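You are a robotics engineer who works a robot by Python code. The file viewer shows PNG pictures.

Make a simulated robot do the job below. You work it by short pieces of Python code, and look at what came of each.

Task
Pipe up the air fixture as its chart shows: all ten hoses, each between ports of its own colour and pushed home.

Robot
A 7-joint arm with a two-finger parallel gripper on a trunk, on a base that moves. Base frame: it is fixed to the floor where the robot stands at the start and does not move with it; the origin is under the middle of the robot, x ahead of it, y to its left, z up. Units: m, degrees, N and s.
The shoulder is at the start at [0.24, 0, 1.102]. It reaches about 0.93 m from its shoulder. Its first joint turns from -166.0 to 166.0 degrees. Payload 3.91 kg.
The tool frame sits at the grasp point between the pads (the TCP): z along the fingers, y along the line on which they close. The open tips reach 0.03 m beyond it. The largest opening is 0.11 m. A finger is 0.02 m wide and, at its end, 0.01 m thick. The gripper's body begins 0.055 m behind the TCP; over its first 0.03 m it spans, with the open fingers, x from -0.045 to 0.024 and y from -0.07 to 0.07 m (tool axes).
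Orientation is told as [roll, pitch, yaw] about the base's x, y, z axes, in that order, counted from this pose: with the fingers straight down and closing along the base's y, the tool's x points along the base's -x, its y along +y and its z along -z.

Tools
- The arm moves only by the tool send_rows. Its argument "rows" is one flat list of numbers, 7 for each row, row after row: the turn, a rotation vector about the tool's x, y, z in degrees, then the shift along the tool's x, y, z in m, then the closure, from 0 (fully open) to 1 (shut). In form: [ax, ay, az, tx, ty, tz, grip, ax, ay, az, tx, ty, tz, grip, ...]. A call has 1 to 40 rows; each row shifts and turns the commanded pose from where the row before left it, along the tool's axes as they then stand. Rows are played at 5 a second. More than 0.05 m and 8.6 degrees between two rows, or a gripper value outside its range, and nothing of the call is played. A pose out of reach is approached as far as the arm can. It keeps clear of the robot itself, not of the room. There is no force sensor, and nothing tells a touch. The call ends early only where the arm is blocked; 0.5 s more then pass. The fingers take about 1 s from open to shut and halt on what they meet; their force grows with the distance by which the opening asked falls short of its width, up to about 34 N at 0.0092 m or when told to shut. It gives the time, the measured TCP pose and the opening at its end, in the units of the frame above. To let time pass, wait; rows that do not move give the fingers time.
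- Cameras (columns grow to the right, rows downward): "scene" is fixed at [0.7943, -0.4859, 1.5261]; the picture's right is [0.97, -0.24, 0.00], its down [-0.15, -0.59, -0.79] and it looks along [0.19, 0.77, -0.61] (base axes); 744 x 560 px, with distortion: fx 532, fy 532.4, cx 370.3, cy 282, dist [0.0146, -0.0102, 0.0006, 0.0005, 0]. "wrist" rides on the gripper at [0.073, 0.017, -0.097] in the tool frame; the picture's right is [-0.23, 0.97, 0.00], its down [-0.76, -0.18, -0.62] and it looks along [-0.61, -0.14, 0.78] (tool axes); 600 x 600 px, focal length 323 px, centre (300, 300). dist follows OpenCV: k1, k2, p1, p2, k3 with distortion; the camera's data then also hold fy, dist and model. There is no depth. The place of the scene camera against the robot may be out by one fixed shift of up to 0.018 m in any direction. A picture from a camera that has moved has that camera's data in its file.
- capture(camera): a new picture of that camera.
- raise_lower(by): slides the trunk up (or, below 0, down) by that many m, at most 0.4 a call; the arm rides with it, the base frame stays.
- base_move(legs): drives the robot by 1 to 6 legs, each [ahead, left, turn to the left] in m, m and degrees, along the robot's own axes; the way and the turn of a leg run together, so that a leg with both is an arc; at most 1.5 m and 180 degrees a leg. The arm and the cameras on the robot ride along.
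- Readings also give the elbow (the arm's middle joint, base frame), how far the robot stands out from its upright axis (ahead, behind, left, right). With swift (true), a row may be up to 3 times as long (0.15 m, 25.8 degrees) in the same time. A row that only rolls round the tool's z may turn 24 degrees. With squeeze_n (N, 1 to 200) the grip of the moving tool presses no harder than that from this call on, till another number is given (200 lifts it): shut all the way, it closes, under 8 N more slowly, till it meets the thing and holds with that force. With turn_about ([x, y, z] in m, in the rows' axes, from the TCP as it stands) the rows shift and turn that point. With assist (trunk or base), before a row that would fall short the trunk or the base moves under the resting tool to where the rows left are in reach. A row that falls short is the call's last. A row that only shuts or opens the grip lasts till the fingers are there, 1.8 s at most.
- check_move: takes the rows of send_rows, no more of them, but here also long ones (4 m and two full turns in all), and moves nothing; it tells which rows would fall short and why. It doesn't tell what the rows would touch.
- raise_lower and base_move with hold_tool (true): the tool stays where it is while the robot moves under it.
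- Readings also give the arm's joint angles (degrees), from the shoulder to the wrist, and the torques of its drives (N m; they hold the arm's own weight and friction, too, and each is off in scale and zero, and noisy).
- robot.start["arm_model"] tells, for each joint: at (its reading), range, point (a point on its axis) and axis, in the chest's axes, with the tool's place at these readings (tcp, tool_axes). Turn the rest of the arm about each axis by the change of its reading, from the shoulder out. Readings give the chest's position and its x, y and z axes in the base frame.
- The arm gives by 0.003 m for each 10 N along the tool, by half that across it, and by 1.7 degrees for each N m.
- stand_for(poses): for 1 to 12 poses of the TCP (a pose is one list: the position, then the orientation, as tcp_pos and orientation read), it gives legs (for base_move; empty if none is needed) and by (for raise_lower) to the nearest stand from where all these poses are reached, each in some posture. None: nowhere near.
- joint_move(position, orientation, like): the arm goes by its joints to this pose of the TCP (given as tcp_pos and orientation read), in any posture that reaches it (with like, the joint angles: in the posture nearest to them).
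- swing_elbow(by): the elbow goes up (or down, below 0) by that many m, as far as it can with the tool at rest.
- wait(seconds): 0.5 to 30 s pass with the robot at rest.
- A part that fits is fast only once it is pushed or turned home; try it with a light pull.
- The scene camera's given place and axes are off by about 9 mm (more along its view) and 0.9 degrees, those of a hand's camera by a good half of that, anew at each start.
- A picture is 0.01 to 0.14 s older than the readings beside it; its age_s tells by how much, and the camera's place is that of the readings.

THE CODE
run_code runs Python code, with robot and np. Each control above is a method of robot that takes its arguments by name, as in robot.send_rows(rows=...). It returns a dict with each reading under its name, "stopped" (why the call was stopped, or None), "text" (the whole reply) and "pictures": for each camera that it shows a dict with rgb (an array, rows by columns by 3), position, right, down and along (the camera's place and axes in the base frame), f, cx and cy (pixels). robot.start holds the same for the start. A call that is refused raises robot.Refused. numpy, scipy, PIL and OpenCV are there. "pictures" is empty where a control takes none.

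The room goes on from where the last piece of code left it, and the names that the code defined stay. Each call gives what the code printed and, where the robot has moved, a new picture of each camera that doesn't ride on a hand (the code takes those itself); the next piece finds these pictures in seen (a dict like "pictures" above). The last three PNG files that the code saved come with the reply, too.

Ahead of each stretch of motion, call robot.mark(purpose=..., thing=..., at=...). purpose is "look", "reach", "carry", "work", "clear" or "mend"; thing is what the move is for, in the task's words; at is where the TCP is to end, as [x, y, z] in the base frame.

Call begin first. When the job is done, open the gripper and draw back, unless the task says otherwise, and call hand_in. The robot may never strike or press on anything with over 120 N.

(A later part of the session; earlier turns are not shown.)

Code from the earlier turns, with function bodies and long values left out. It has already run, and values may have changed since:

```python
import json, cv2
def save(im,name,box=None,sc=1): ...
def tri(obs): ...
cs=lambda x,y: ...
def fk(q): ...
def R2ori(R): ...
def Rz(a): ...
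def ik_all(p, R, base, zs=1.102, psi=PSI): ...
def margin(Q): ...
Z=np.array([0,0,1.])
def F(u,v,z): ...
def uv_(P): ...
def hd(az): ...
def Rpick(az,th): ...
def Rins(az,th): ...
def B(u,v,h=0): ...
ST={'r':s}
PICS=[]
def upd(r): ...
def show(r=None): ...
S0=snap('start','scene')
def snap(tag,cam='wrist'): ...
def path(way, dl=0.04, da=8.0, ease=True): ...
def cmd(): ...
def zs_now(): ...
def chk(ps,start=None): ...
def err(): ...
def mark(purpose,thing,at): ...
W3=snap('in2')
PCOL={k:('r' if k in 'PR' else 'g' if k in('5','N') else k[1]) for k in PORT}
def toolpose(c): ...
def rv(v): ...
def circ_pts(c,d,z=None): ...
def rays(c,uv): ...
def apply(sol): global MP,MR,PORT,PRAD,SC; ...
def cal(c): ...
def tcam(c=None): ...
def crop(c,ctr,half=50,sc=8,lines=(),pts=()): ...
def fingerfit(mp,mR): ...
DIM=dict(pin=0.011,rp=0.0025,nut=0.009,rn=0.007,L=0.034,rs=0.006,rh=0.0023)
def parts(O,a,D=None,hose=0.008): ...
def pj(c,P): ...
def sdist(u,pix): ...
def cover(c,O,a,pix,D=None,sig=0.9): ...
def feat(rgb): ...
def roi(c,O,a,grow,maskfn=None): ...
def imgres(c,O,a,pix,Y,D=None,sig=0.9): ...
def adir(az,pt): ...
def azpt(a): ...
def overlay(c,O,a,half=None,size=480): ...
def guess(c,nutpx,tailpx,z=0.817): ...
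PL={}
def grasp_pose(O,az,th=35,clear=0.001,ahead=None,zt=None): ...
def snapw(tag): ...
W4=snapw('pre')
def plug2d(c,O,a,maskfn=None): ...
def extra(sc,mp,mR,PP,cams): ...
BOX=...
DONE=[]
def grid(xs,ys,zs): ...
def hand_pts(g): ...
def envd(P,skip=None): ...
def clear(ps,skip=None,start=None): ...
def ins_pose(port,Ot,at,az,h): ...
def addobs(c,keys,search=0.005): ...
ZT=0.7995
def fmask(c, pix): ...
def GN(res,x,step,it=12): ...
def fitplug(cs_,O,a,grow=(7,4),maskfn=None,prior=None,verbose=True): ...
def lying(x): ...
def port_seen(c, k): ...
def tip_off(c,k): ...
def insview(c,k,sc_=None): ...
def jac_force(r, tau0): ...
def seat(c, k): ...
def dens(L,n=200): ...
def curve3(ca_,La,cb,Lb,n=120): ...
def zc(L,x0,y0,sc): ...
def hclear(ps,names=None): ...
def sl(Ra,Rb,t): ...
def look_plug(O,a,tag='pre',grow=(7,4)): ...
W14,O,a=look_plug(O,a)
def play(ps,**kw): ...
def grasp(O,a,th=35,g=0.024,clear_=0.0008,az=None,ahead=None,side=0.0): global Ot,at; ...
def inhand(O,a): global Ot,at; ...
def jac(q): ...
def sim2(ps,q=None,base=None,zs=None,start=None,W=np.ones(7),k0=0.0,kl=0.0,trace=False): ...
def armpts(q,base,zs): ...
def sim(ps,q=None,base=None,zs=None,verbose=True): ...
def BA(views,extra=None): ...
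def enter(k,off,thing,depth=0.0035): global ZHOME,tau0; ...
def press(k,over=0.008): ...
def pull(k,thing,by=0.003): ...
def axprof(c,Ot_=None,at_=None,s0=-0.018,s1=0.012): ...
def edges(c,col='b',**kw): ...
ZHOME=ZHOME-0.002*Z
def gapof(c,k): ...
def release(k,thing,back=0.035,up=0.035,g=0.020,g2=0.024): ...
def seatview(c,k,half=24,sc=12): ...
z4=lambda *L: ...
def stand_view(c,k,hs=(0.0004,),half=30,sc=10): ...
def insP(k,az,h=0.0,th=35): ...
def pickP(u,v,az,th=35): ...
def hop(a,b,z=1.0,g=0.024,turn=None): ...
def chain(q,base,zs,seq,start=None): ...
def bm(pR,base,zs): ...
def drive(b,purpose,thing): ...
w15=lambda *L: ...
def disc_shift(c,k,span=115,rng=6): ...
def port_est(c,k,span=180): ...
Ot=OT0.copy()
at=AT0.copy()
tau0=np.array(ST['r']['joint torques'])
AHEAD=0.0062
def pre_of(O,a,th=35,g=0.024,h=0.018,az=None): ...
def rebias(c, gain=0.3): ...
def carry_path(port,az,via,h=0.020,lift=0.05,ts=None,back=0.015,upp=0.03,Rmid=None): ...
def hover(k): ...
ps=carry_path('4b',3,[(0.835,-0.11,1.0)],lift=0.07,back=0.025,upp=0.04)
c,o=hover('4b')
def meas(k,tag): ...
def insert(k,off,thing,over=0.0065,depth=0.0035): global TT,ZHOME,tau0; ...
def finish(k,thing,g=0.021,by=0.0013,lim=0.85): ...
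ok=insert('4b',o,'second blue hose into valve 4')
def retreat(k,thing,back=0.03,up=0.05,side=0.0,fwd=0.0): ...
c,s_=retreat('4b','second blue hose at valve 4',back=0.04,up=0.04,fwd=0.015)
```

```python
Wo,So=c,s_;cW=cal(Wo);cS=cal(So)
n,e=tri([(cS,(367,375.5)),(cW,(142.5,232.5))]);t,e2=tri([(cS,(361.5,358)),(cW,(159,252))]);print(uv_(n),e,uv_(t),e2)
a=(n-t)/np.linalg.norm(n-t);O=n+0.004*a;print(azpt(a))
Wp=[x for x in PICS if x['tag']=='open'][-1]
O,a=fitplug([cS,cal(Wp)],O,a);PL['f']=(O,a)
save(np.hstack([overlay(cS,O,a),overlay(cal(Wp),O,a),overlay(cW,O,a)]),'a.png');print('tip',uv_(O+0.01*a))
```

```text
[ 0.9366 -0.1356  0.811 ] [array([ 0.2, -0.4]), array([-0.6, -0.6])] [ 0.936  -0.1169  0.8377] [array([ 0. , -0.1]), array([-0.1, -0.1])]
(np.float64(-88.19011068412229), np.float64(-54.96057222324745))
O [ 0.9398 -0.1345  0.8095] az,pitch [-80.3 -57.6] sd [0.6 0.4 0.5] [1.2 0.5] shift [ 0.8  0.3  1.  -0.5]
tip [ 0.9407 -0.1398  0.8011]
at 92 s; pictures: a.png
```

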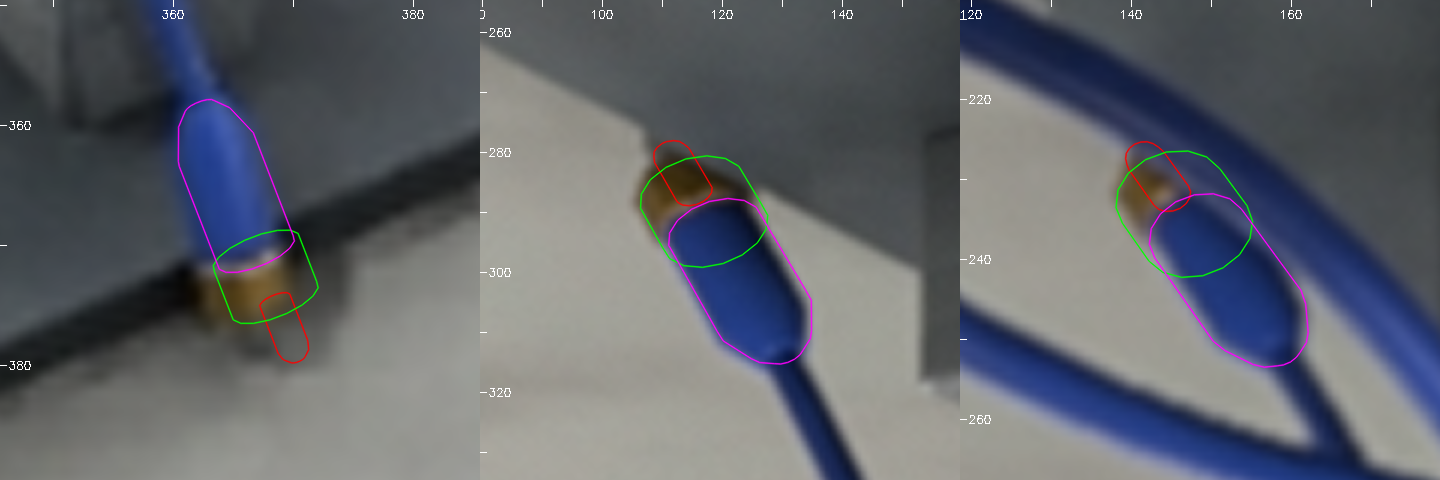

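```python
def grasp_gen(O,a,n,th=35,hc=0.007,ahead=0.0065):
    n=n-a*(n@a);n/=np.linalg.norm(n);t=np.radians(th);z=a*np.cos(t)-n*np.sin(t);x=a*np.sin(t)+n*np.cos(t);R=np.c_[x,np.cross(z,x),z]
    nA=-0.0096*np.cos(t)-0.0295*np.sin(t);aB=0.0096*np.sin(t)+0.0295*np.cos(t)
    return O-a*(aB+ahead)-n*(nA+hc),R,n
O,a=PL['f'];pg,Rg,n=grasp_gen(O,a,Z,38);print(uv_(pg),uv_(Rg[:,2]));clear([(pg,Rg,0.024)])
pre=(pg+0.02*n+0.006*Z,Rg,0.026)
p0,R0_,g0=cmd()
def Rtop(camaz): return Rpick(camaz,90)
ps=path([cmd(),(F(0.79,-0.10,1.0),Rins(-45,20),0.026),(F(0.85,-0.22,0.98),Rtop(50),0.026),(F(0.92,-0.215,0.92),Rtop(-35),0.026),pre],da=8.4);q_,m,cl=sim(ps);clear(ps);print(chk(ps))
for az in(60,80,100,120):
    print(az,end=' ');sim(hop(pre,insP('Bb',az,0.02),1.05),q_);clear([insP('Bb',az,0.0)+(0.02,)])
```

```text
[ 0.9392 -0.1312  0.8497] [-0.0163  0.0957 -0.9953]
clear {'fing': (9, 'box1', 0), 'body': (34, 'Db', 0), 'cam': (125, 'box0', 0), 'wrist': (94, 'Db', 0)} of 1
n 33 q [  35.   99. -102.   98.  -79.   72.  140.] margin 15 (j2 row 3) maxstep 9 arm clear 162 ('fore', 'Db', 32) elbow [ 0.74 -0.46  1.15]
clear {'fing': (27, 'box1', 32), 'body': (55, 'Db', 32), 'cam': (141, 'box0', 32), 'wrist': (114, 'Db', 32)} of 33
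every row is in reach
60 n 14 q [   1.   93. -101.   61.  -81.   47.  178.] margin -5 (j7 row 13) maxstep 5 arm clear 160 ('fore', 'Db', 13) elbow [ 0.79 -0.25  1.12]
clear {'fing': (3, 'box6', 0), 'body': (64, 'box7', 0), 'cam': (52, 'box7', 0), 'wrist': (106, 'box7', 0)} of 1
80 n 14 q [ -2.  88. -92.  46. -69.  58. 142.] margin 17 (j2 row 5) maxstep 7 arm clear 153 ('fore', 'Db', 13) elbow [ 0.79 -0.23  1.09]
clear {'fing': (3, 'box6', 0), 'body': (65, 'box7', 0), 'cam': (57, 'box10', 0), 'wrist': (106, 'box7', 0)} of 1
100 n 14 q [-25.  87. -85.  -2. -59.  81.  99.] margin -21 (j4 row 11) maxstep 26 arm clear 149 ('elbow', 'Db', 13) elbow [ 0.74 -0.1   1.09]
clear {'fing': (3, 'box6', 0), 'body': (64, 'box7', 0), 'cam': (58, 'box7', 0), 'wrist': (106, 'box7', 0)} of 1
120 n 14 q [-190.  -97. -304. -687.  158.  -76.  -91.] margin -726 (j4 row 12) maxstep 678 arm clear 177 ('fore', 'Db', 13) elbow [ 0.78 -0.19  1.13]
clear {'fing': (3, 'box6', 0), 'body': (64, 'box7', 0), 'cam': (64, 'box7', 0), 'wrist': (97, 'chart', 0)} of 1
at 92 s; pictures: scene
```

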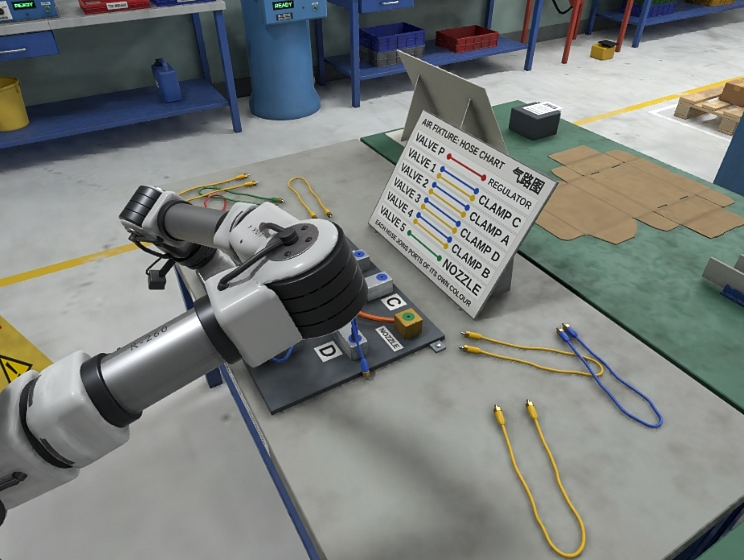

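```python
mark('reach','free end of second blue hose',pre[0]);r=play(ps);show()
c=snapw('pre');s_=snap('pre','scene');cW=cal(c)
O2,a2=fitplug([cW,cal(Wp)],O,a,maskfn=fmask)
save(np.hstack([cv2.resize(c['rgb'],(720,720),interpolation=cv2.INTER_CUBIC),overlay(cW,O2,a2,half=60,size=720)]),'a.png')
```

```text
t 98.7 uvz [ 0.9431 -0.1472  0.8661] ori [-0.2, -5.5, 116.3] gap 0.0254 q [34.9, 98.7, -102.8, 98.0, -79.5, 72.0, 140.1] elbow [ 0.7443 -0.4553  1.1489] base [0.2624, -0.2144, 16.2] chest z 1.1036 stopped None
O [ 0.9377 -0.1351  0.8109] az,pitch [-92.7 -59.5] sd [0.5 0.4 0.4] [0.4 0.3] shift [-3.8 -1.5 -0.4  1.4]
at 99 s; pictures: scene, a.png
```

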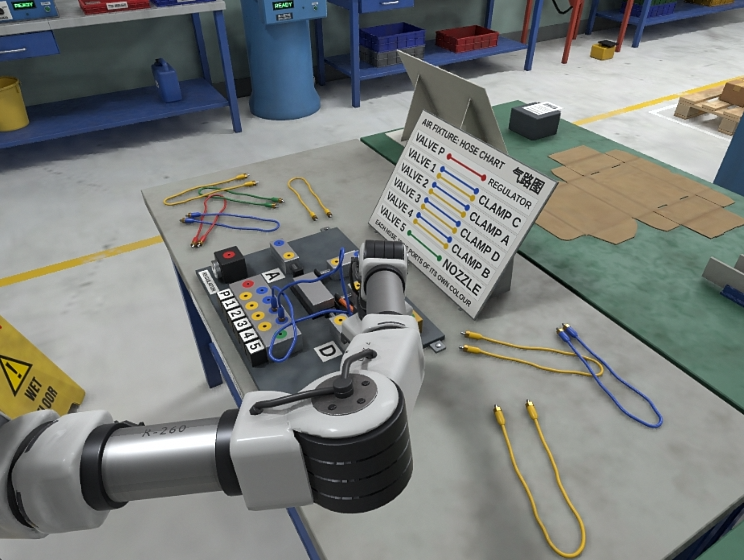

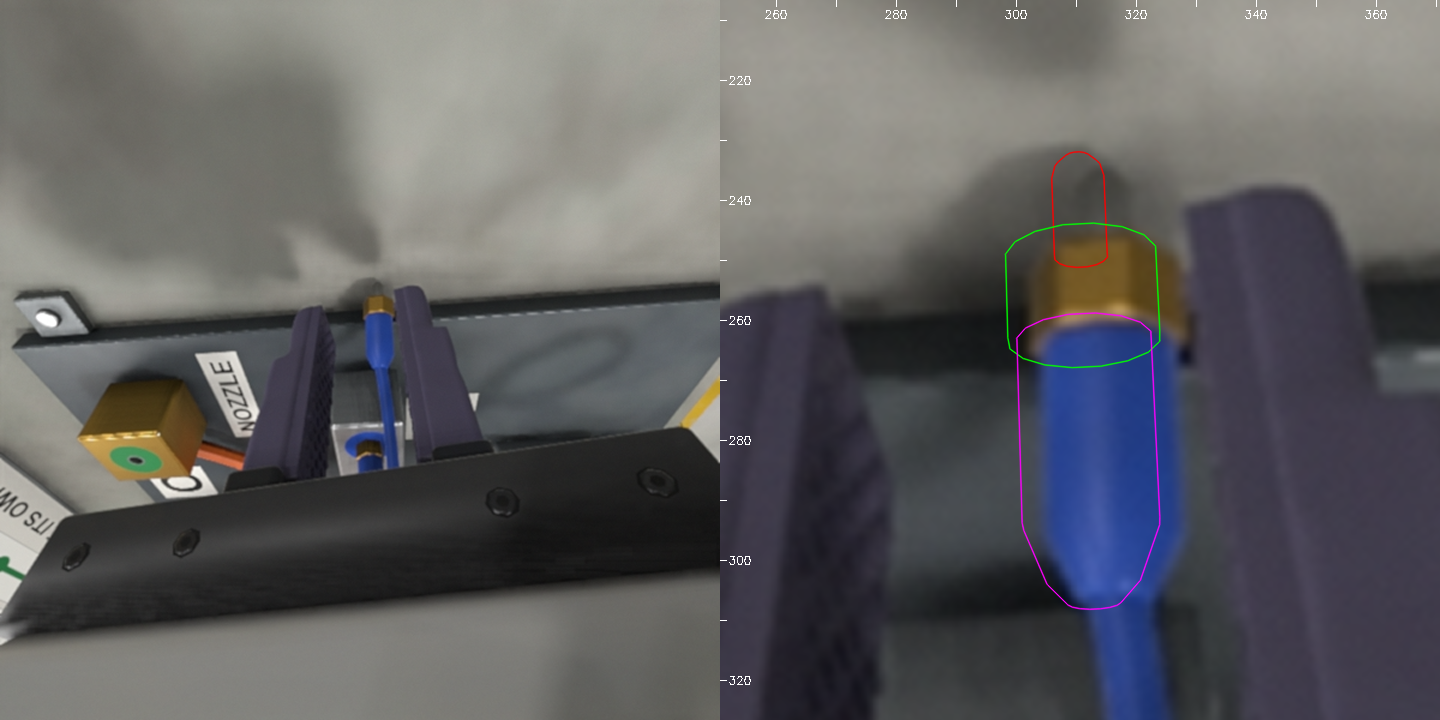

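```python
def tipdown(pt0,sd=3):
    return lambda x:np.array([((x[:3]+adir(*x[3:5])*0.0076)[2]-(ZT+0.0024))/0.0002,(x[4]-pt0)/sd])
O,a=fitplug([cW],O2,a2,maskfn=fmask,prior=tipdown(-58,2))
rebias(c)
pg,Rg,n=grasp_gen(O,a,Z,38);clear([(pg,Rg,0.024)])
mark('reach','free end of second blue hose',pg)
mid_=(pg+0.01*n+0.003*Z,Rg,0.026)
play(path([cmd(),mid_,(pg,Rg,0.026)],dl=0.007));c=snapw('at');cW=cal(c)
O1_,a1_=fitplug([cW],O,a,maskfn=fmask,prior=tipdown(-58,3));pt,Rt=toolpose(c);print(Rt.T@(O1_-pt),Rt.T@a1_)
save(np.hstack([cv2.resize(c['rgb'],(720,720),interpolation=cv2.INTER_CUBIC),overlay(cW,O1_,a1_,half=60,size=720)]),'a.png')
```

```text
O [ 0.9356 -0.1327  0.809 ] az,pitch [-92.9 -59. ] sd [0.1 0.2 0.2] [0.4 0.8] shift []
clear {'fing': (8, 'box1', 0), 'body': (35, 'Db', 0), 'cam': (122, 'box0', 0), 'wrist': (95, 'Db', 0)} of 1
O [ 0.9357 -0.133   0.8092] az,pitch [-95.4 -59.3] sd [0.  0.2 0.2] [0.4 0.8] shift []
[0.0072 0.0005 0.0395] [0.6099 0.022  0.7922]
at 100 s; pictures: scene, a.png
```

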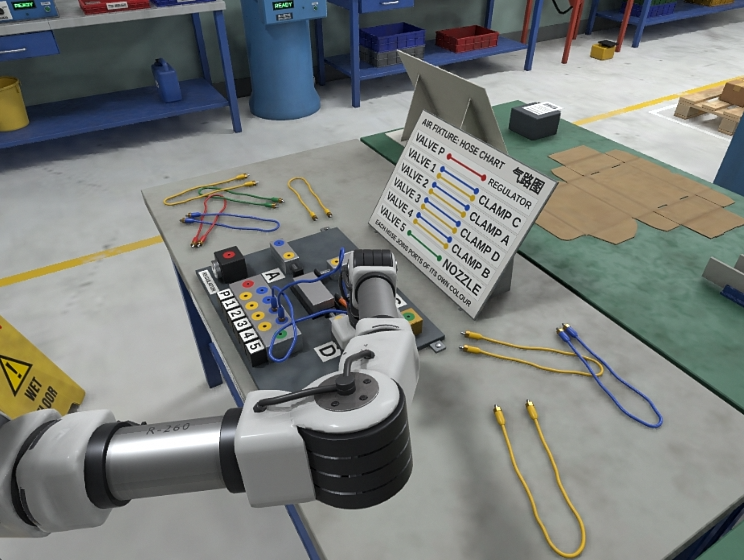

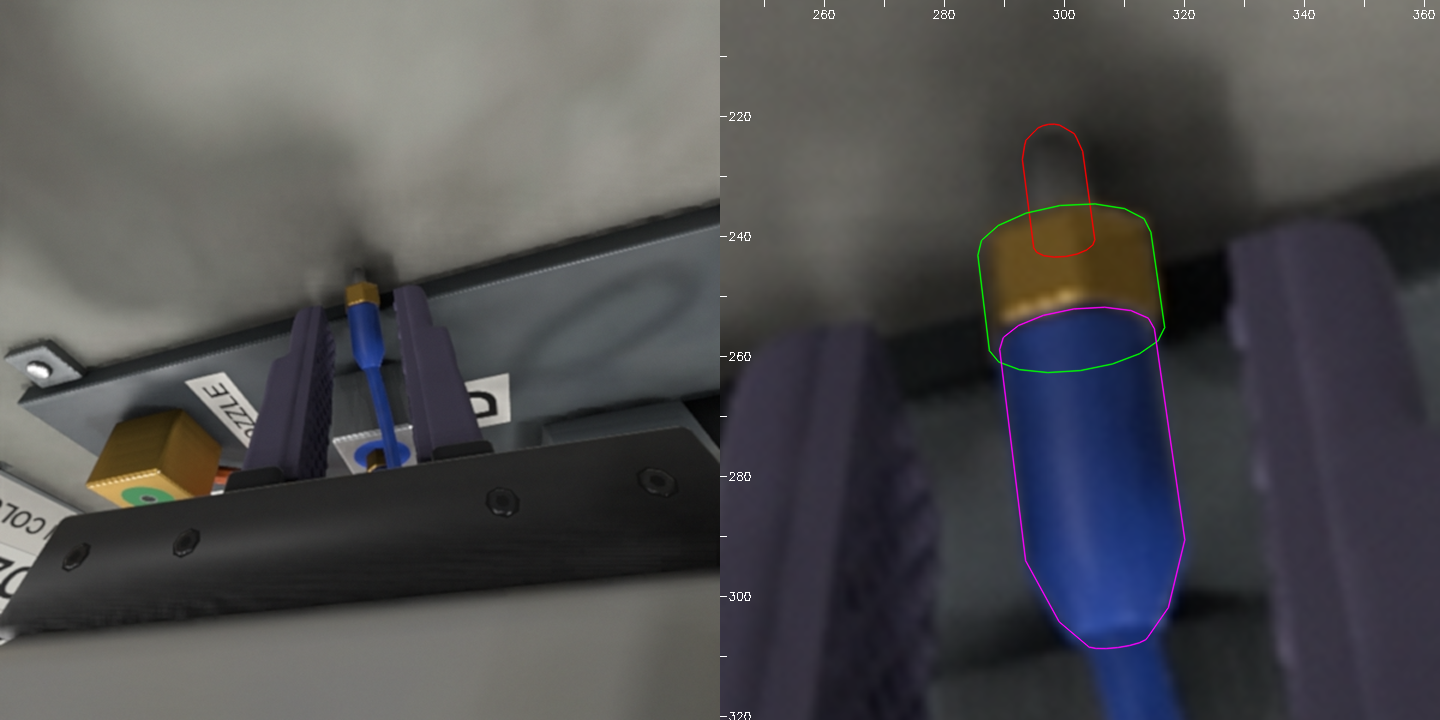

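```python
play([(pg,Rg,0)]);show()
def inhand(O,a,prior=None):
    global Ot,at
    c=snapw('shut');pt,Rt=toolpose(c);a2=a-Rt[:,1]*(a@Rt[:,1]);O2=O-Rt[:,1]*((O-pt)@Rt[:,1])
    O,a=fitplug([cal(c)],O2,a2/np.linalg.norm(a2),prior=prior or lying,maskfn=fmask);Ot=Rt.T@(O-pt);at=Rt.T@a
    print('in hand',(Ot*1000).round(1),at,'theta',np.degrees(np.arctan2(at[0],at[2])).round(1))
    save(np.hstack([overlay(cal(c),O,a,half=60,size=720),crop(c,pj(cal(c),O-0.01*a),60,6)]),'b.png');return c
W=inhand(O1_,a1_,tipdown(-59,2))
ps=carry_path('Bb',76,[(1.0,-0.07,1.0),(1.05,0.05,0.99)],lift=0.08,back=0.0,upp=0.035);q_,m,cl=sim(ps);clear(ps);t=chk(ps);print(t)
if t.startswith('every') and 0.0105<ST['r']['finger_gap']<0.0135:
    mark('carry','second blue hose to clamp B',ps[-1][0]);r=play(ps);show();c,o=hover('Bb')
```

```text
t 100.9 uvz [ 0.9369 -0.1307  0.8487] ori [-0.1, -6.9, 103.3] gap 0.0122 q [33.8, 98.0, -104.5, 99.5, -81.4, 68.0, 155.6] elbow [ 0.7455 -0.4519  1.1449] base [0.2624, -0.2144, 16.2] chest z 1.1036 stopped None
O [ 0.9361 -0.1328  0.8088] az,pitch [-94.7 -58.8] sd [0.1 0.2 0.2] [0.4 0.8] shift []
in hand [ 7.   0.2 39.8] [0.6174 0.0159 0.7865] theta 38.1
n 13 q [  1.  87. -92.  53. -73.  52. 150.] margin 16 (j7 row 0) maxstep 7 arm clear 146 ('fore', 'Db', 12) elbow [ 0.79 -0.25  1.09]
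clear {'fing': (24, 'box5', 0), 'body': (54, 'Db', 0), 'cam': (69, 'box7', 12), 'wrist': (114, 'Db', 0)} of 13
every row is in reach
t 103.9 uvz [1.0728 0.1347 0.9015] ori [-1.3, -37.9, 93.4] gap 0.0122 q [1.1, 87.6, -92.6, 53.6, -72.9, 52.0, 149.1] elbow [ 0.7916 -0.2504  1.0867] base [0.2624, -0.2144, 16.2] chest z 1.1023 stopped None
port Bb shift px [ 0.1 -1.4] contrast 58 est-map [-0.2 -0.2 -0.5]
tip-port [0.3 0.4 8.9] tilt [ 0.  -0.1]
at 104 s; pictures: scene, b.png, a.png
```

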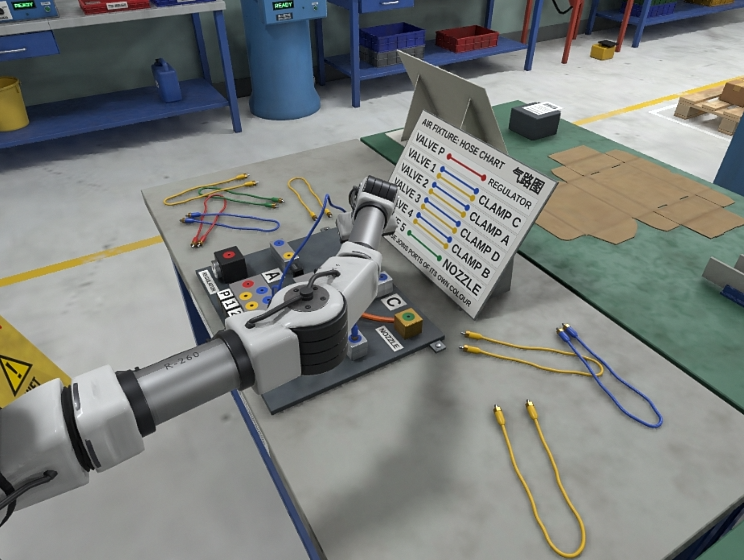

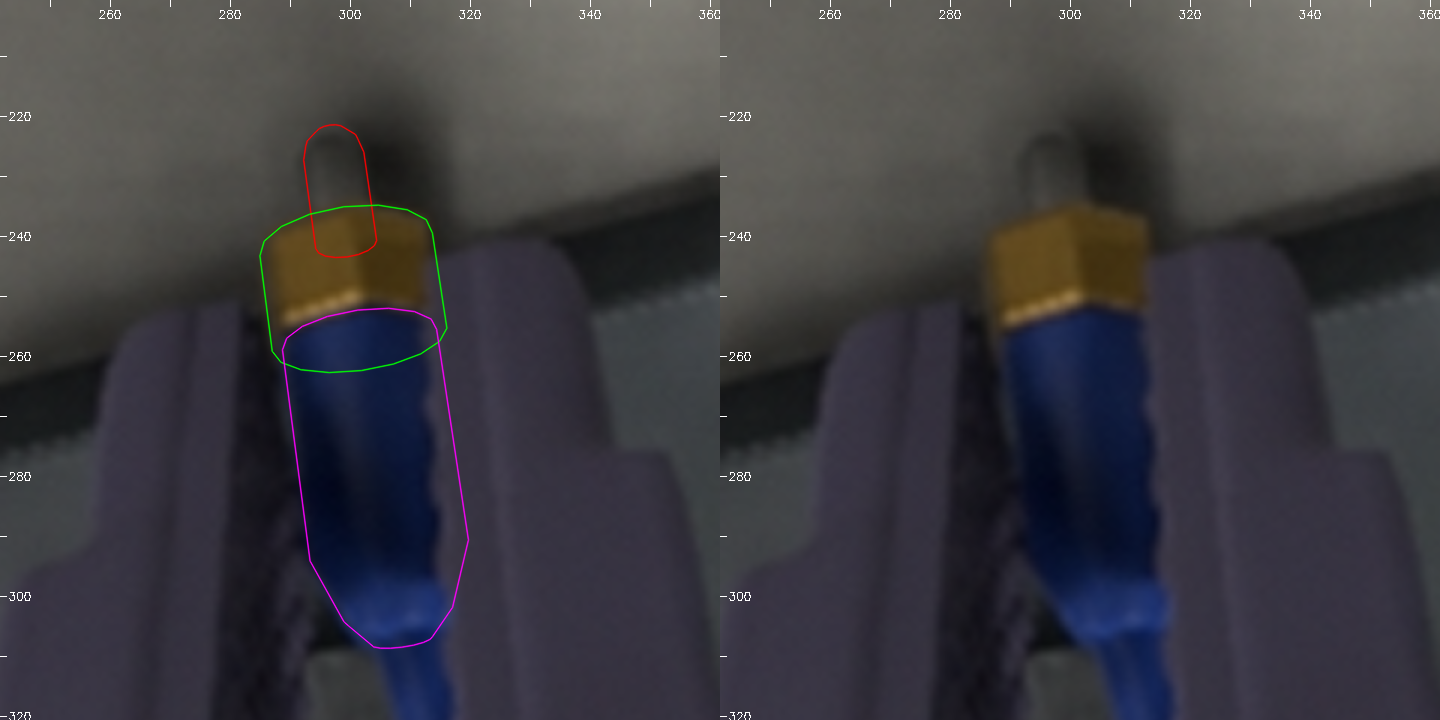

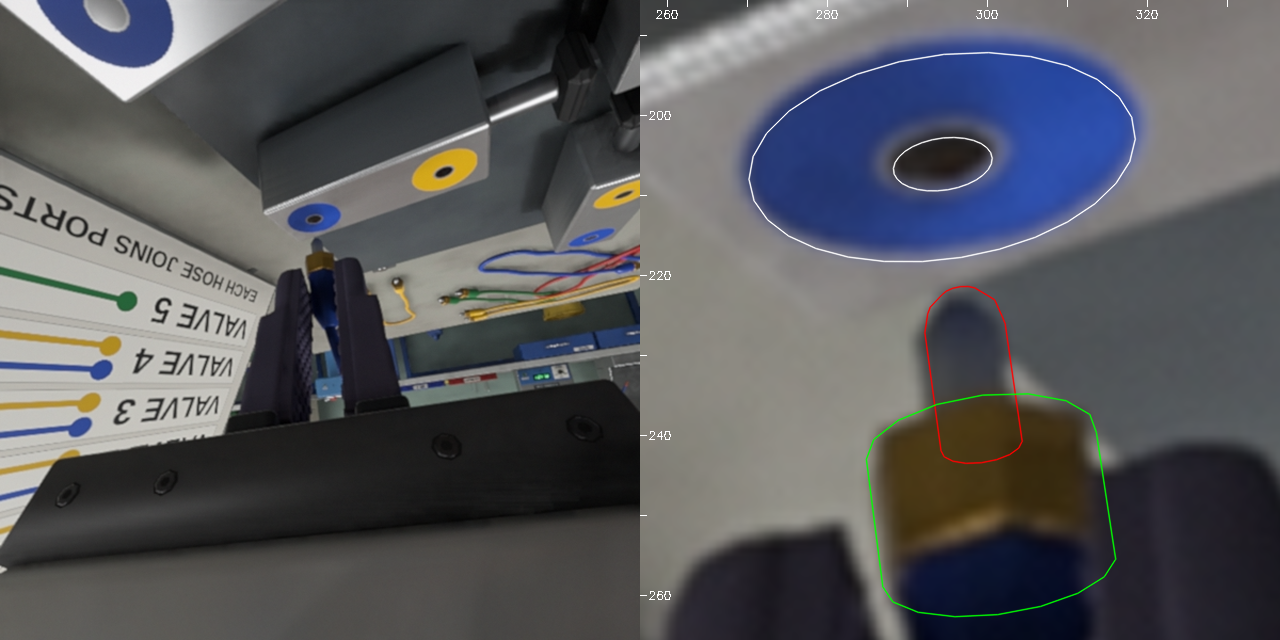

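```python
o=o-0.0003*cmd()[1][:,1]+0.0004*Z
ok=insert('Bb',o,'second blue hose into clamp B',over=0.007)
if ok and ST['press'][1]<0.75 and ST['press'][2]>10: finish('Bb','second blue hose at clamp B',by=0.002)
```

```text
enter err [1.5 0.4 0.3] force [-0.7 -1.3  3.1] seat 8.1 edges [-1.3, -0.1] GAP 8.8 fingers 0.0107
press err [0.5 0.2 5.4] force [-1.5 -3.7 13.7] seat -0.4 edges [-1.3, -0.9] GAP 0.7 fingers 0.0107
pull err [ 0.7  0.5 -3. ] force [ 0.4  0.3 -0.4] seat -0.3 edges [-1.3, -0.8] GAP 0.75 fingers 0.0107
open err [ 0.7  0.6 -0.6] force [-0.4 -0.8  0.7] seat 1.3 edges [0.3, 0.8] GAP 0.75 fingers 0.0207
at 108 s; pictures: scene, a.png
```

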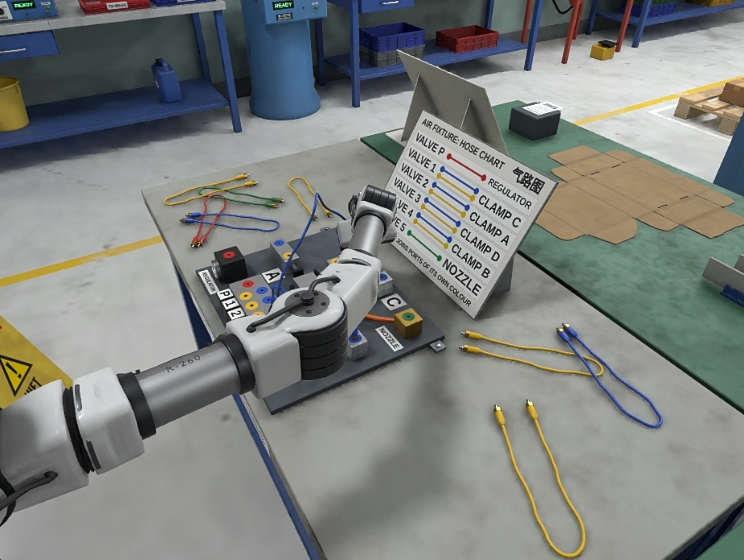

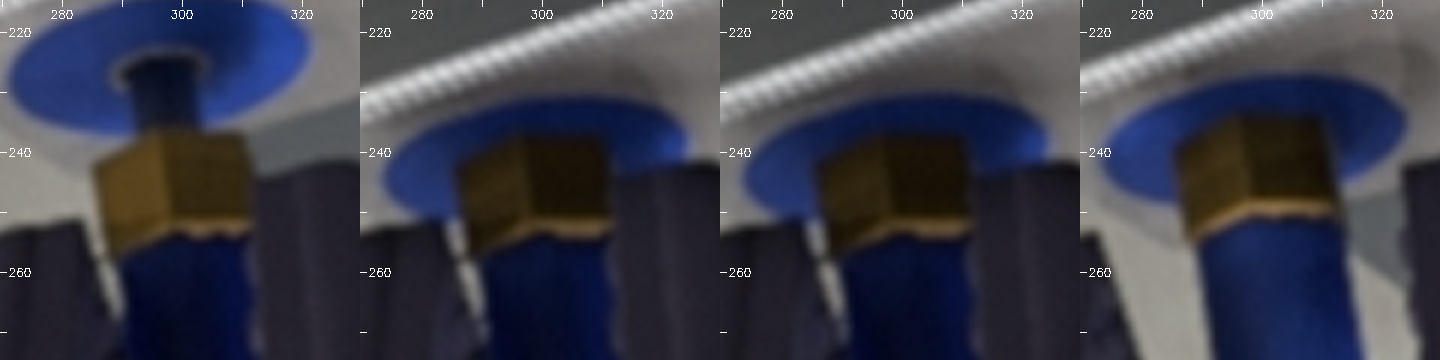

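```python
cS=cal(S0);c3=cal(W3)
for nm,n,t in[('B3a',cs(840,85),cs(877,127)),('B3b',cs(866,67),cs(910,108))]:
    O,a=guess(cS,n,t,z=0.806);print(nm,end=' ');PL[nm]=fitplug([cS],O,a,prior=lying)
def pk(nm,th=35): O,a=PL[nm];return grasp_pose(O,azpt(a)[0],th)
seq=[('Y1a',pk('Y1a')),('Dy180',insP('Dy',180,.04)),('Dy150',insP('Dy',150,.04)),('3y',insP('3y',0,.05)),('B3',pk('B3a')),('Cb0',insP('Cb',0,.05)),('Cb90',insP('Cb',90,.05)),('1b',insP('1b',-10,.05)),('Y2',pk('Y2a')),('Cy',insP('Cy',90,.05)),('1y',insP('1y',-10,.05)),('top',(F(0.98,-0.2,0.85),Rtop(-80)))]
print([n for n,_ in seq])
for zs in(1.10,1.16):
  for u in(0.30,0.34,0.38):
    for v in(-0.36,-0.3,-0.24):
        print(zs,u,v,[bm(p,B(u,v),zs) for n,p in seq])
c,s_=retreat('Bb','second blue hose at clamp B',back=0.05,up=0.06,fwd=0.05)
```

```text
B3a O [ 1.3193 -0.2152  0.8061] az,pitch [78.4  5.5] sd [0.6 0.9 0.1] [2.9 3.5] shift []
B3b O [ 1.334  -0.213   0.8061] az,pitch [91.1  4. ] sd [0.6 0.8 0.1] [3.7 3.7] shift []
['Y1a', 'Dy180', 'Dy150', '3y', 'B3', 'Cb0', 'Cb90', '1b', 'Y2', 'Cy', '1y', 'top']
1.1 0.3 -0.36 [44, 21, 31, 16, -9, 28, 24, 17, -9, 16, 15, 17]
1.1 0.3 -0.3 [48, 21, 31, 15, -9, 28, 25, 16, -9, 19, 15, 22]
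1.1 0.3 -0.24 [54, 21, 30, 10, -9, 29, 27, 16, -9, 22, 14, 28]
1.1 0.34 -0.36 [36, 23, 34, 16, 0, 26, 19, 15, 13, 11, 14, 13]
1.1 0.34 -0.3 [40, 23, 32, 15, -9, 26, 20, 14, 14, 14, 13, 18]
1.1 0.34 -0.24 [46, 22, 30, 8, -9, 25, 22, 14, 11, 17, 12, 23]
1.1 0.38 -0.36 [29, 25, 34, 14, 26, 24, 13, 14, 30, 6, 14, 8]
1.1 0.38 -0.3 [33, 24, 34, 13, 22, 24, 14, 13, 28, 8, 13, 14]
1.1 0.38 -0.24 [39, 23, 33, 6, 15, 25, 17, 12, 24, 12, 11, 16]
1.16 0.3 -0.36 [49, 25, 35, 21, -9, 32, 27, 20, -9, 21, 19, 20]
1.16 0.3 -0.3 [53, 25, 35, 20, -9, 31, 28, 20, -9, 21, 18, 24]
1.16 0.3 -0.24 [54, 25, 33, 11, -9, 32, 30, 19, -9, 23, 17, 29]
1.16 0.34 -0.36 [41, 27, 37, 19, -9, 31, 23, 19, 0, 13, 19, 16]
1.16 0.34 -0.3 [45, 27, 36, 18, -9, 30, 23, 18, 1, 15, 17, 19]
1.16 0.34 -0.24 [51, 26, 35, 9, -9, 29, 25, 17, -4, 18, 16, 25]
1.16 0.38 -0.36 [34, 29, 38, 17, 18, 28, 16, 19, 25, 8, 19, 11]
1.16 0.38 -0.3 [38, 28, 38, 16, 13, 28, 17, 17, 26, 8, 17, 16]
1.16 0.38 -0.24 [44, 27, 36, 7, 3, 28, 20, 16, 23, 12, 16, 18]
n 6 q [ 16.  95. -90.  72. -71.  56. 155.] margin 16 (j7 row 5) maxstep 4 arm clear 140 ('fore', 'Db', 0) elbow [ 0.79 -0.35  1.13]
clear {'fing': (17, 'box6', 0), 'body': (75, 'box7', 0), 'cam': (63, 'box10', 0), 'wrist': (114, 'box7', 0)} of 6
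t 110.2 uvz [1.0511 0.0547 0.9833] ori [-1.2, -37.9, 92.7] gap 0.0207 q [16.1, 94.0, -89.2, 72.2, -72.8, 56.2, 155.9] elbow [ 0.7882 -0.3485  1.1307] base [0.2624, -0.2144, 16.2] chest z 1.1062 stopped None
at 110 s; pictures: scene, a.png
```

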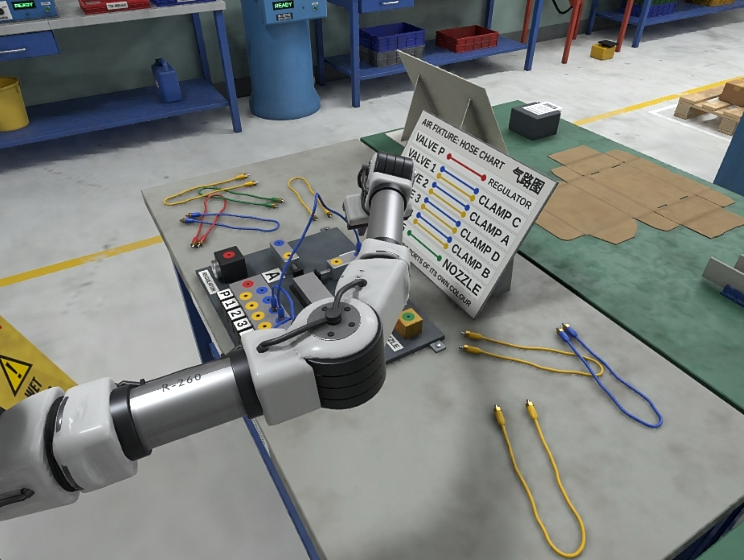

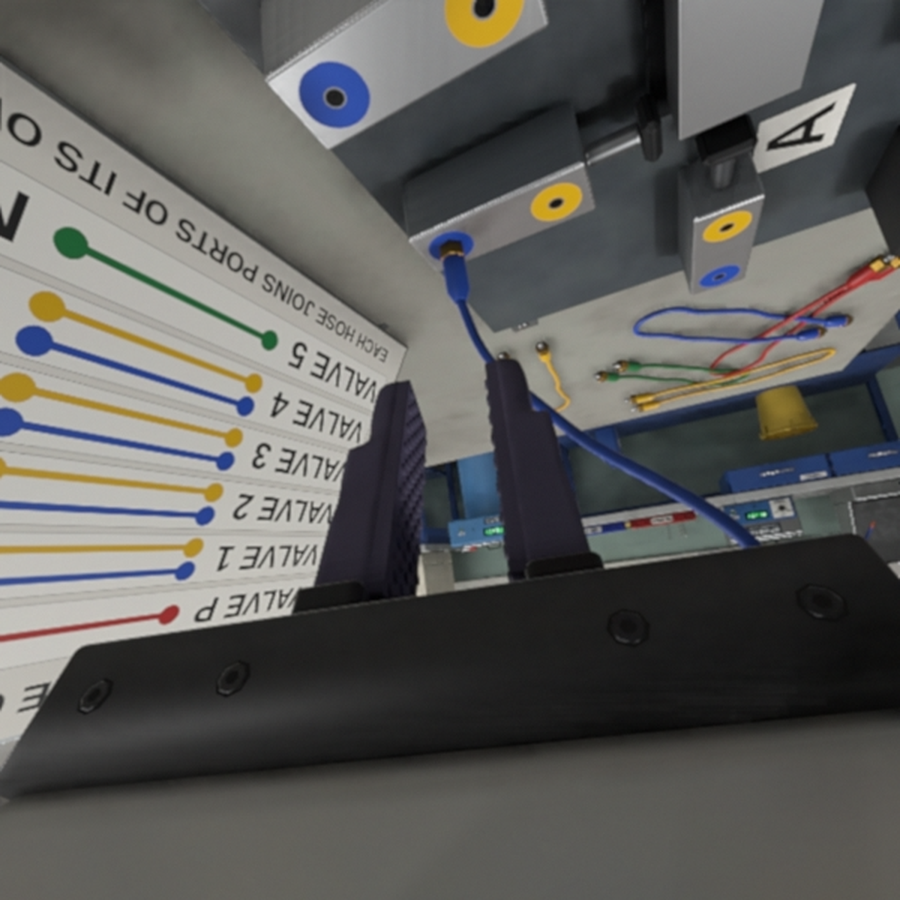

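```python
def best_q(p,R,base=None,zs=None,qref=None,wm=1.0):
    base=base or ST['r']['robot x, y, heading'];Q,EL=ik_all(p,R,base,zs or zs_now());qref=np.array(ST['r']['joint angles'] if qref is None else qref)
    m=(Q[:,2]<0)&(Q[:,5]>0)&(Q[:,1]>0)&(EL[:,2]>0.97);Q=Q[m];cost=wm*300/(margin(Q)+3)+np.linalg.norm((Q-qref)[:,:6],axis=1)/5;return Q[np.argmin(cost)]
def jposes(q0,q1,g,n=25):
    base=ST['r']['robot x, y, heading'];Rb=Rz(np.radians(base[2]));C=np.array([base[0],base[1],zs_now()])+Rb@[0.14,0,0];out=[]
    for t in np.linspace(0,1,n)[1:]:
        p,R,_,_=fk(np.radians(np.array(q0)*(1-t)+np.array(q1)*t));out.append((C+Rb@p,Rb@R,g))
    return out
def jmove(p,R,q,purpose,thing):
    mark(purpose,thing,p);r=upd(robot.joint_move(position=[float(x) for x in p],orientation=[float(x) for x in R2ori(R)],like=[float(x) for x in q]));ST['cmd']=(p,R,ST['g']) if not r['stopped'] else None;show();print(err())
O,a=PL['Y2a'];Rg=Rpick(azpt(a)[0],35);pj_=F(0.985,-0.165,0.985)
q1=best_q(pj_,Rg);print(q1.round());ps=jposes(ST['r']['joint angles'],q1,0.021);clear(ps);print(np.array([uv_(x[0]) for x in ps[::4]]).round(3))
```

```text
[  29.   97. -103.   58.  -24.   98. -105.]
clear {'fing': (66, 'Db', 14), 'body': (105, 'Db', 4), 'cam': (125, 'Db', 0), 'wrist': (175, 'Db', 4)} of 24
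[[ 1.049  0.044  0.979]
 [ 1.041  0.003  0.962]
 [ 1.03  -0.036  0.954]
 [ 1.017 -0.072  0.953]
 [ 1.005 -0.107  0.959]
 [ 0.993 -0.14   0.972]]
at 110 s; pictures: none, as the robot has not moved
```

```python
jmove(pj_,Rg,q1,'reach','far yellow hose')
c=drive(B(0.37,-0.32),'reach','far yellow hose');s_=snap('moved','scene');save(c['rgb'],'a.png',None,1.5)
cW=cal(c)
for nm in('Y2a','Y2b'):
    print(nm,end=' ');PL[nm]=fitplug([cW],*PL[nm],prior=lying,maskfn=fmask)
```

```text
t 115.9 uvz [ 0.9849 -0.1661  0.9844] ori [0.0, 55.2, -32.2] gap 0.0207 q [28.8, 98.6, -105.9, 58.2, -21.1, 96.9, -105.6] elbow [ 0.7642 -0.4237  1.147 ] base [0.2624, -0.2144, 16.2] chest z 1.1031 stopped None
(array([-0.1311, -1.0961, -0.6   ]), array([-0.1666,  0.2   ,  0.1162]))
t 117.7 uvz [ 1.1619 -0.2037  0.9845] ori [-0.1, 55.2, -32.1] gap 0.0207 q [28.7, 98.6, -105.9, 58.2, -21.1, 96.9, -105.6] elbow [ 0.9397 -0.4624  1.1471] base [0.4446, -0.2018, 16.1] chest z 1.1022 stopped None
base uv [ 0.3701 -0.3185  0.    ]
Y2a O [ 1.1273 -0.1627  0.8061] az,pitch [135.5  -0.3] sd [0.7 0.6 0.1] [1.9 4.8] shift []
Y2b O [ 1.161  -0.1256  0.8061] az,pitch [124.9   0. ] sd [13.4 14.6  0.1] [50.6  5. ] shift []
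at 118 s; pictures: scene, a.png
```

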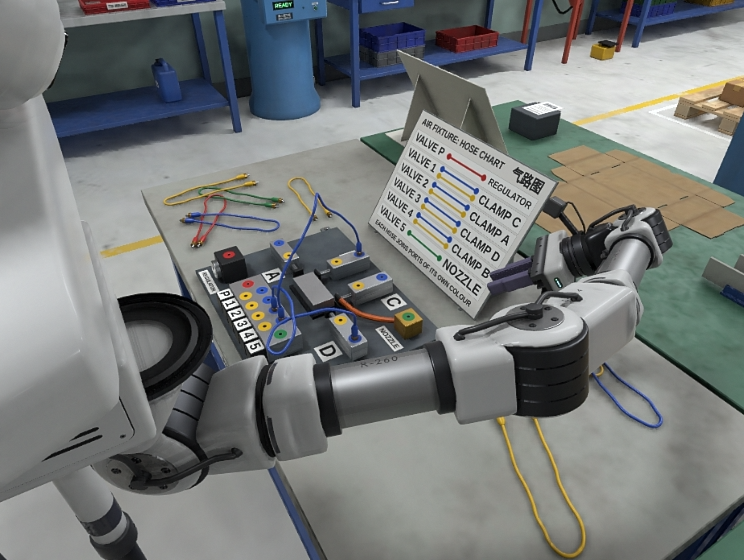

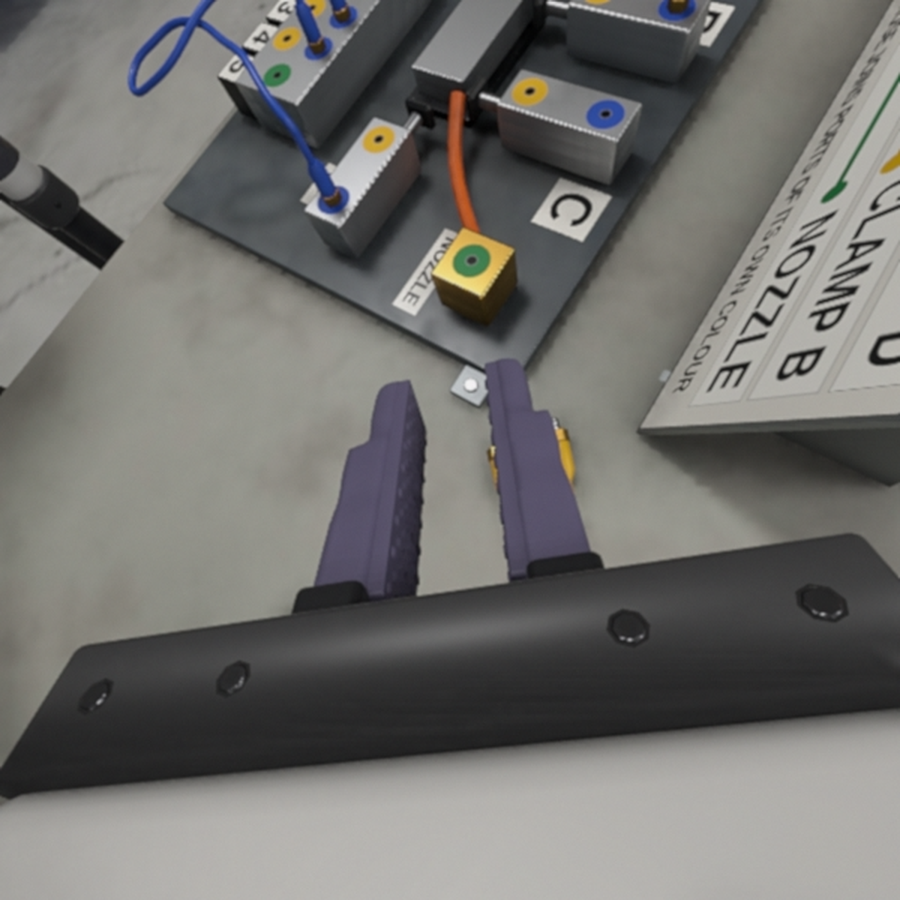

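```python
PL['Y2a']=fitplug([cal(W4),cal(W14)],F(1.129,-0.163,0.806),hd(131.7),prior=lying);PL['Y2b']=fitplug([cal(W4),cal(W14)],F(1.156,-0.134,0.806),hd(132),prior=lying)
BOX.append((1.30,1.36,0.06,0.14,0.98))
addobs(c,['Dy','Cy','Cb','N','5'])
O,a=PL['Y2b'];pre=pre_of(O,a,g=0.024)
ps=path([cmd(),(pre[0]+F(0.004,-0.012,0.06),pre[1],0.024),pre],dl=0.035);q_,m,cl=sim(ps);clear(ps);clear([(pre[0]-0.018*Z,)+pre[1:]])
mark('reach','far yellow hose',pre[0]);r=play(ps);show()
c,O,a=look_plug(O,a);rebias(c,0.4)
```

```text
O [ 1.1286 -0.1621  0.806 ] az,pitch [131.8   1.3] sd [0.4 0.4 0.1] [0.2 0.2] shift [ 0.4 -0.2 -1.6  0. ]
O [ 1.1552 -0.1336  0.806 ] az,pitch [132.1   1.7] sd [0.4 0.4 0.1] [0.2 0.2] shift [ 0.6 -0.1 -1.2  0.2]
Dy off [-0.7  0.3  0. ] r 11.47 72 0.06
Cy off [-0.6  0.5  0. ] r 11.65 72 0.06
Cb off [-0.5  0.4  0. ] r 11.77 72 0.05
5 off [-0.7  0.2  0. ] r 11.43 57 0.07
n 6 q [  17.   85. -111.   42.  -26.   94. -115.] margin 17 (j6 row 1) maxstep 5 arm clear 114 ('fore', 'box0', 5) elbow [ 0.96 -0.39  1.06]
clear {'fing': (17, 'box0', 5), 'body': (18, 'chart', 5), 'cam': (63, 'chart', 5), 'wrist': (75, 'box0', 5)} of 6
clear {'fing': (-1, 'box0', 0), 'body': (18, 'chart', 0), 'cam': (56, 'chart', 0), 'wrist': (57, 'box0', 0)} of 1
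t 119.3 uvz [ 1.1799 -0.1601  0.8408] ori [0.0, 55.0, -31.4] gap 0.0237 q [17.2, 85.3, -110.8, 42.5, -26.4, 94.2, -114.6] elbow [ 0.9639 -0.3959  1.0569] base [0.4451, -0.2017, 16.1] chest z 1.1018 stopped None
O [ 1.1555 -0.1347  0.8061] az,pitch [131.7  -3.9] sd [0.2 0.2 0.1] [0.3 1.9] shift []
at 119 s; pictures: scene, a.png
```

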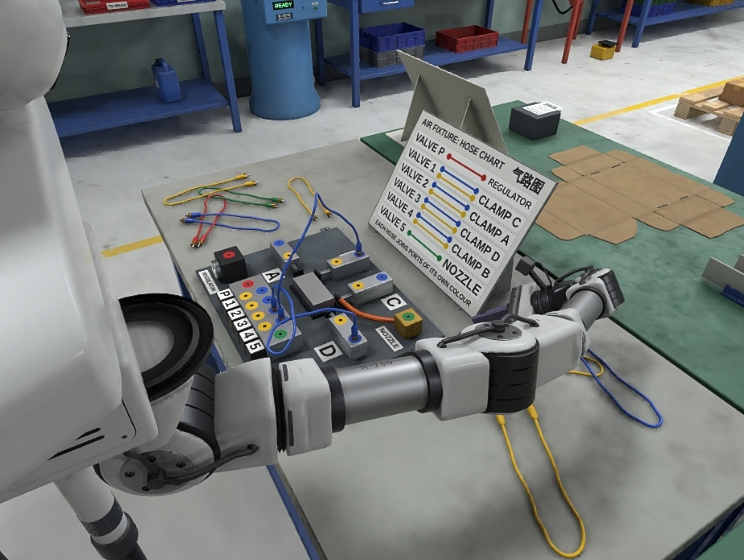

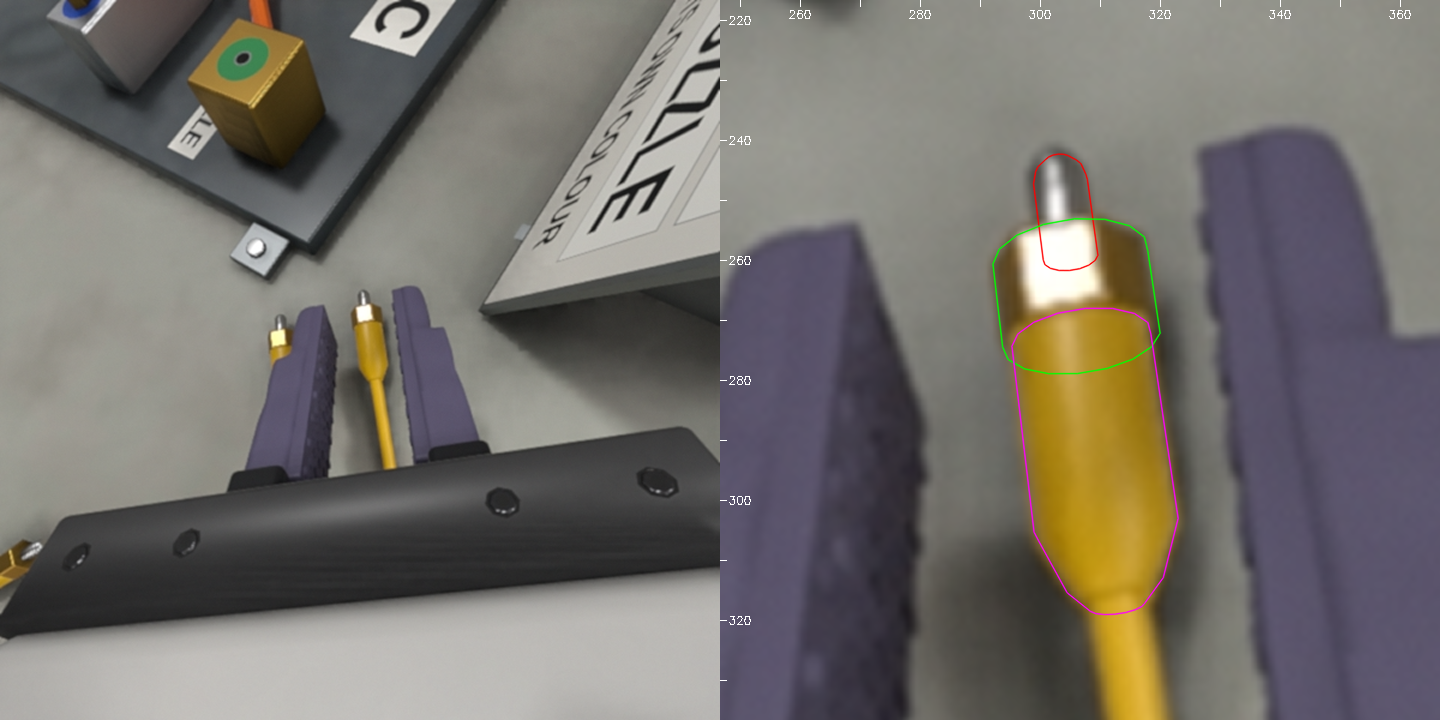

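```python
def lyingp(pt0=1.0,sd=0.5): return lambda x:np.array([(x[2]-(ZT+0.0066))/0.0001,(x[4]-pt0)/sd])
def grasp(O,a,th=35,g=None,clear_=0.0008,az=None,prior=None,side=0.0):
    g=g or cmd()[2];pg,Rg=grasp_pose(O,azpt(a)[0] if az is None else az,th,clear=clear_,ahead=AHEAD);pg=pg+side*Rg[:,1]
    r=play(path([cmd(),(pg,Rg,g)],dl=0.008)+[(pg,Rg,0.0)]);show();print(err())
    return inhand(O,a,prior or lyingp())
O,a=fitplug([cal(c)],O,a,prior=lyingp(1.2),maskfn=fmask)
mark('reach','far yellow hose',pre[0]-0.018*Z);W=grasp(O,a,prior=lyingp(1.2))
def carry2(port,az,way,h=0.020,back=0.0,upp=0.03,**kw):
    ph,Rh=ins_pose(port,Ot,at,az,h)
    return path([cmd()]+[(F(*p),R,0) for p,R in way]+[(ph+upp*Z-back*hd(az),Rh,0),(ph,Rh,0)],**kw)
p0,R0_,_=cmd();u0=uv_(p0)
for az in(-150,-170,170):
    ps=carry2('Dy',az,[(u0+[-0.015,-0.012,0.04],R0_),((1.04,-0.23,0.91),Rpick(85,70)),((0.99,-0.14,0.965),Rins(az+35,25))]);print(az);sim(ps);clear(ps)
```

```text
O [ 1.1551 -0.1342  0.8062] az,pitch [131.1   0.9] sd [0.1 0.1 0.1] [0.2 0.5] shift []
t 121.1 uvz [ 1.179  -0.1612  0.8255] ori [-0.1, 54.8, -32.7] gap 0.0128 q [17.6, 83.9, -110.9, 42.6, -26.9, 92.6, -114.8] elbow [ 0.9626 -0.3951  1.0498] base [0.4451, -0.2017, 16.1] chest z 1.1018 stopped None
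(array([0.2451, 0.081 , 0.4156]), array([ 0.0487, -0.2   ,  0.0362]))
O [ 1.1548 -0.1329  0.8062] az,pitch [128.5   0.9] sd [0.1 0.1 0.1] [0.3 0.5] shift []
in hand [ 5.7  0.6 41.6] [0.5878 0.0439 0.8078] theta 36.0
-150
n 22 q [ -17.  123. -146.   83.  -17.   83.   23.] margin -25 (j2 row 12) maxstep 15 arm clear 114 ('fore', 'box0', 0) elbow [ 0.91 -0.21  1.27]
clear {'fing': (17, 'box0', 0), 'body': (25, 'chart', 0), 'cam': (70, 'box7', 21), 'wrist': (74, 'box0', 0)} of 22
-170
n 23 q [ -11.  125. -146.   87.   -8.   75.   33.] margin -25 (j2 row 12) maxstep 16 arm clear 115 ('fore', 'box0', 0) elbow [ 0.91 -0.24  1.29]
clear {'fing': (17, 'box0', 0), 'body': (26, 'chart', 0), 'cam': (71, 'chart', 0), 'wrist': (75, 'box0', 0)} of 23
170
n 25 q [  -6.  129. -147.   94.    1.   65.   43.] margin -26 (j2 row 13) maxstep 16 arm clear 114 ('fore', 'box0', 0) elbow [ 0.91 -0.27  1.3 ]
clear {'fing': (17, 'box0', 0), 'body': (26, 'chart', 0), 'cam': (71, 'chart', 0), 'wrist': (75, 'box0', 0)} of 25
at 121 s; pictures: scene, b.png
```

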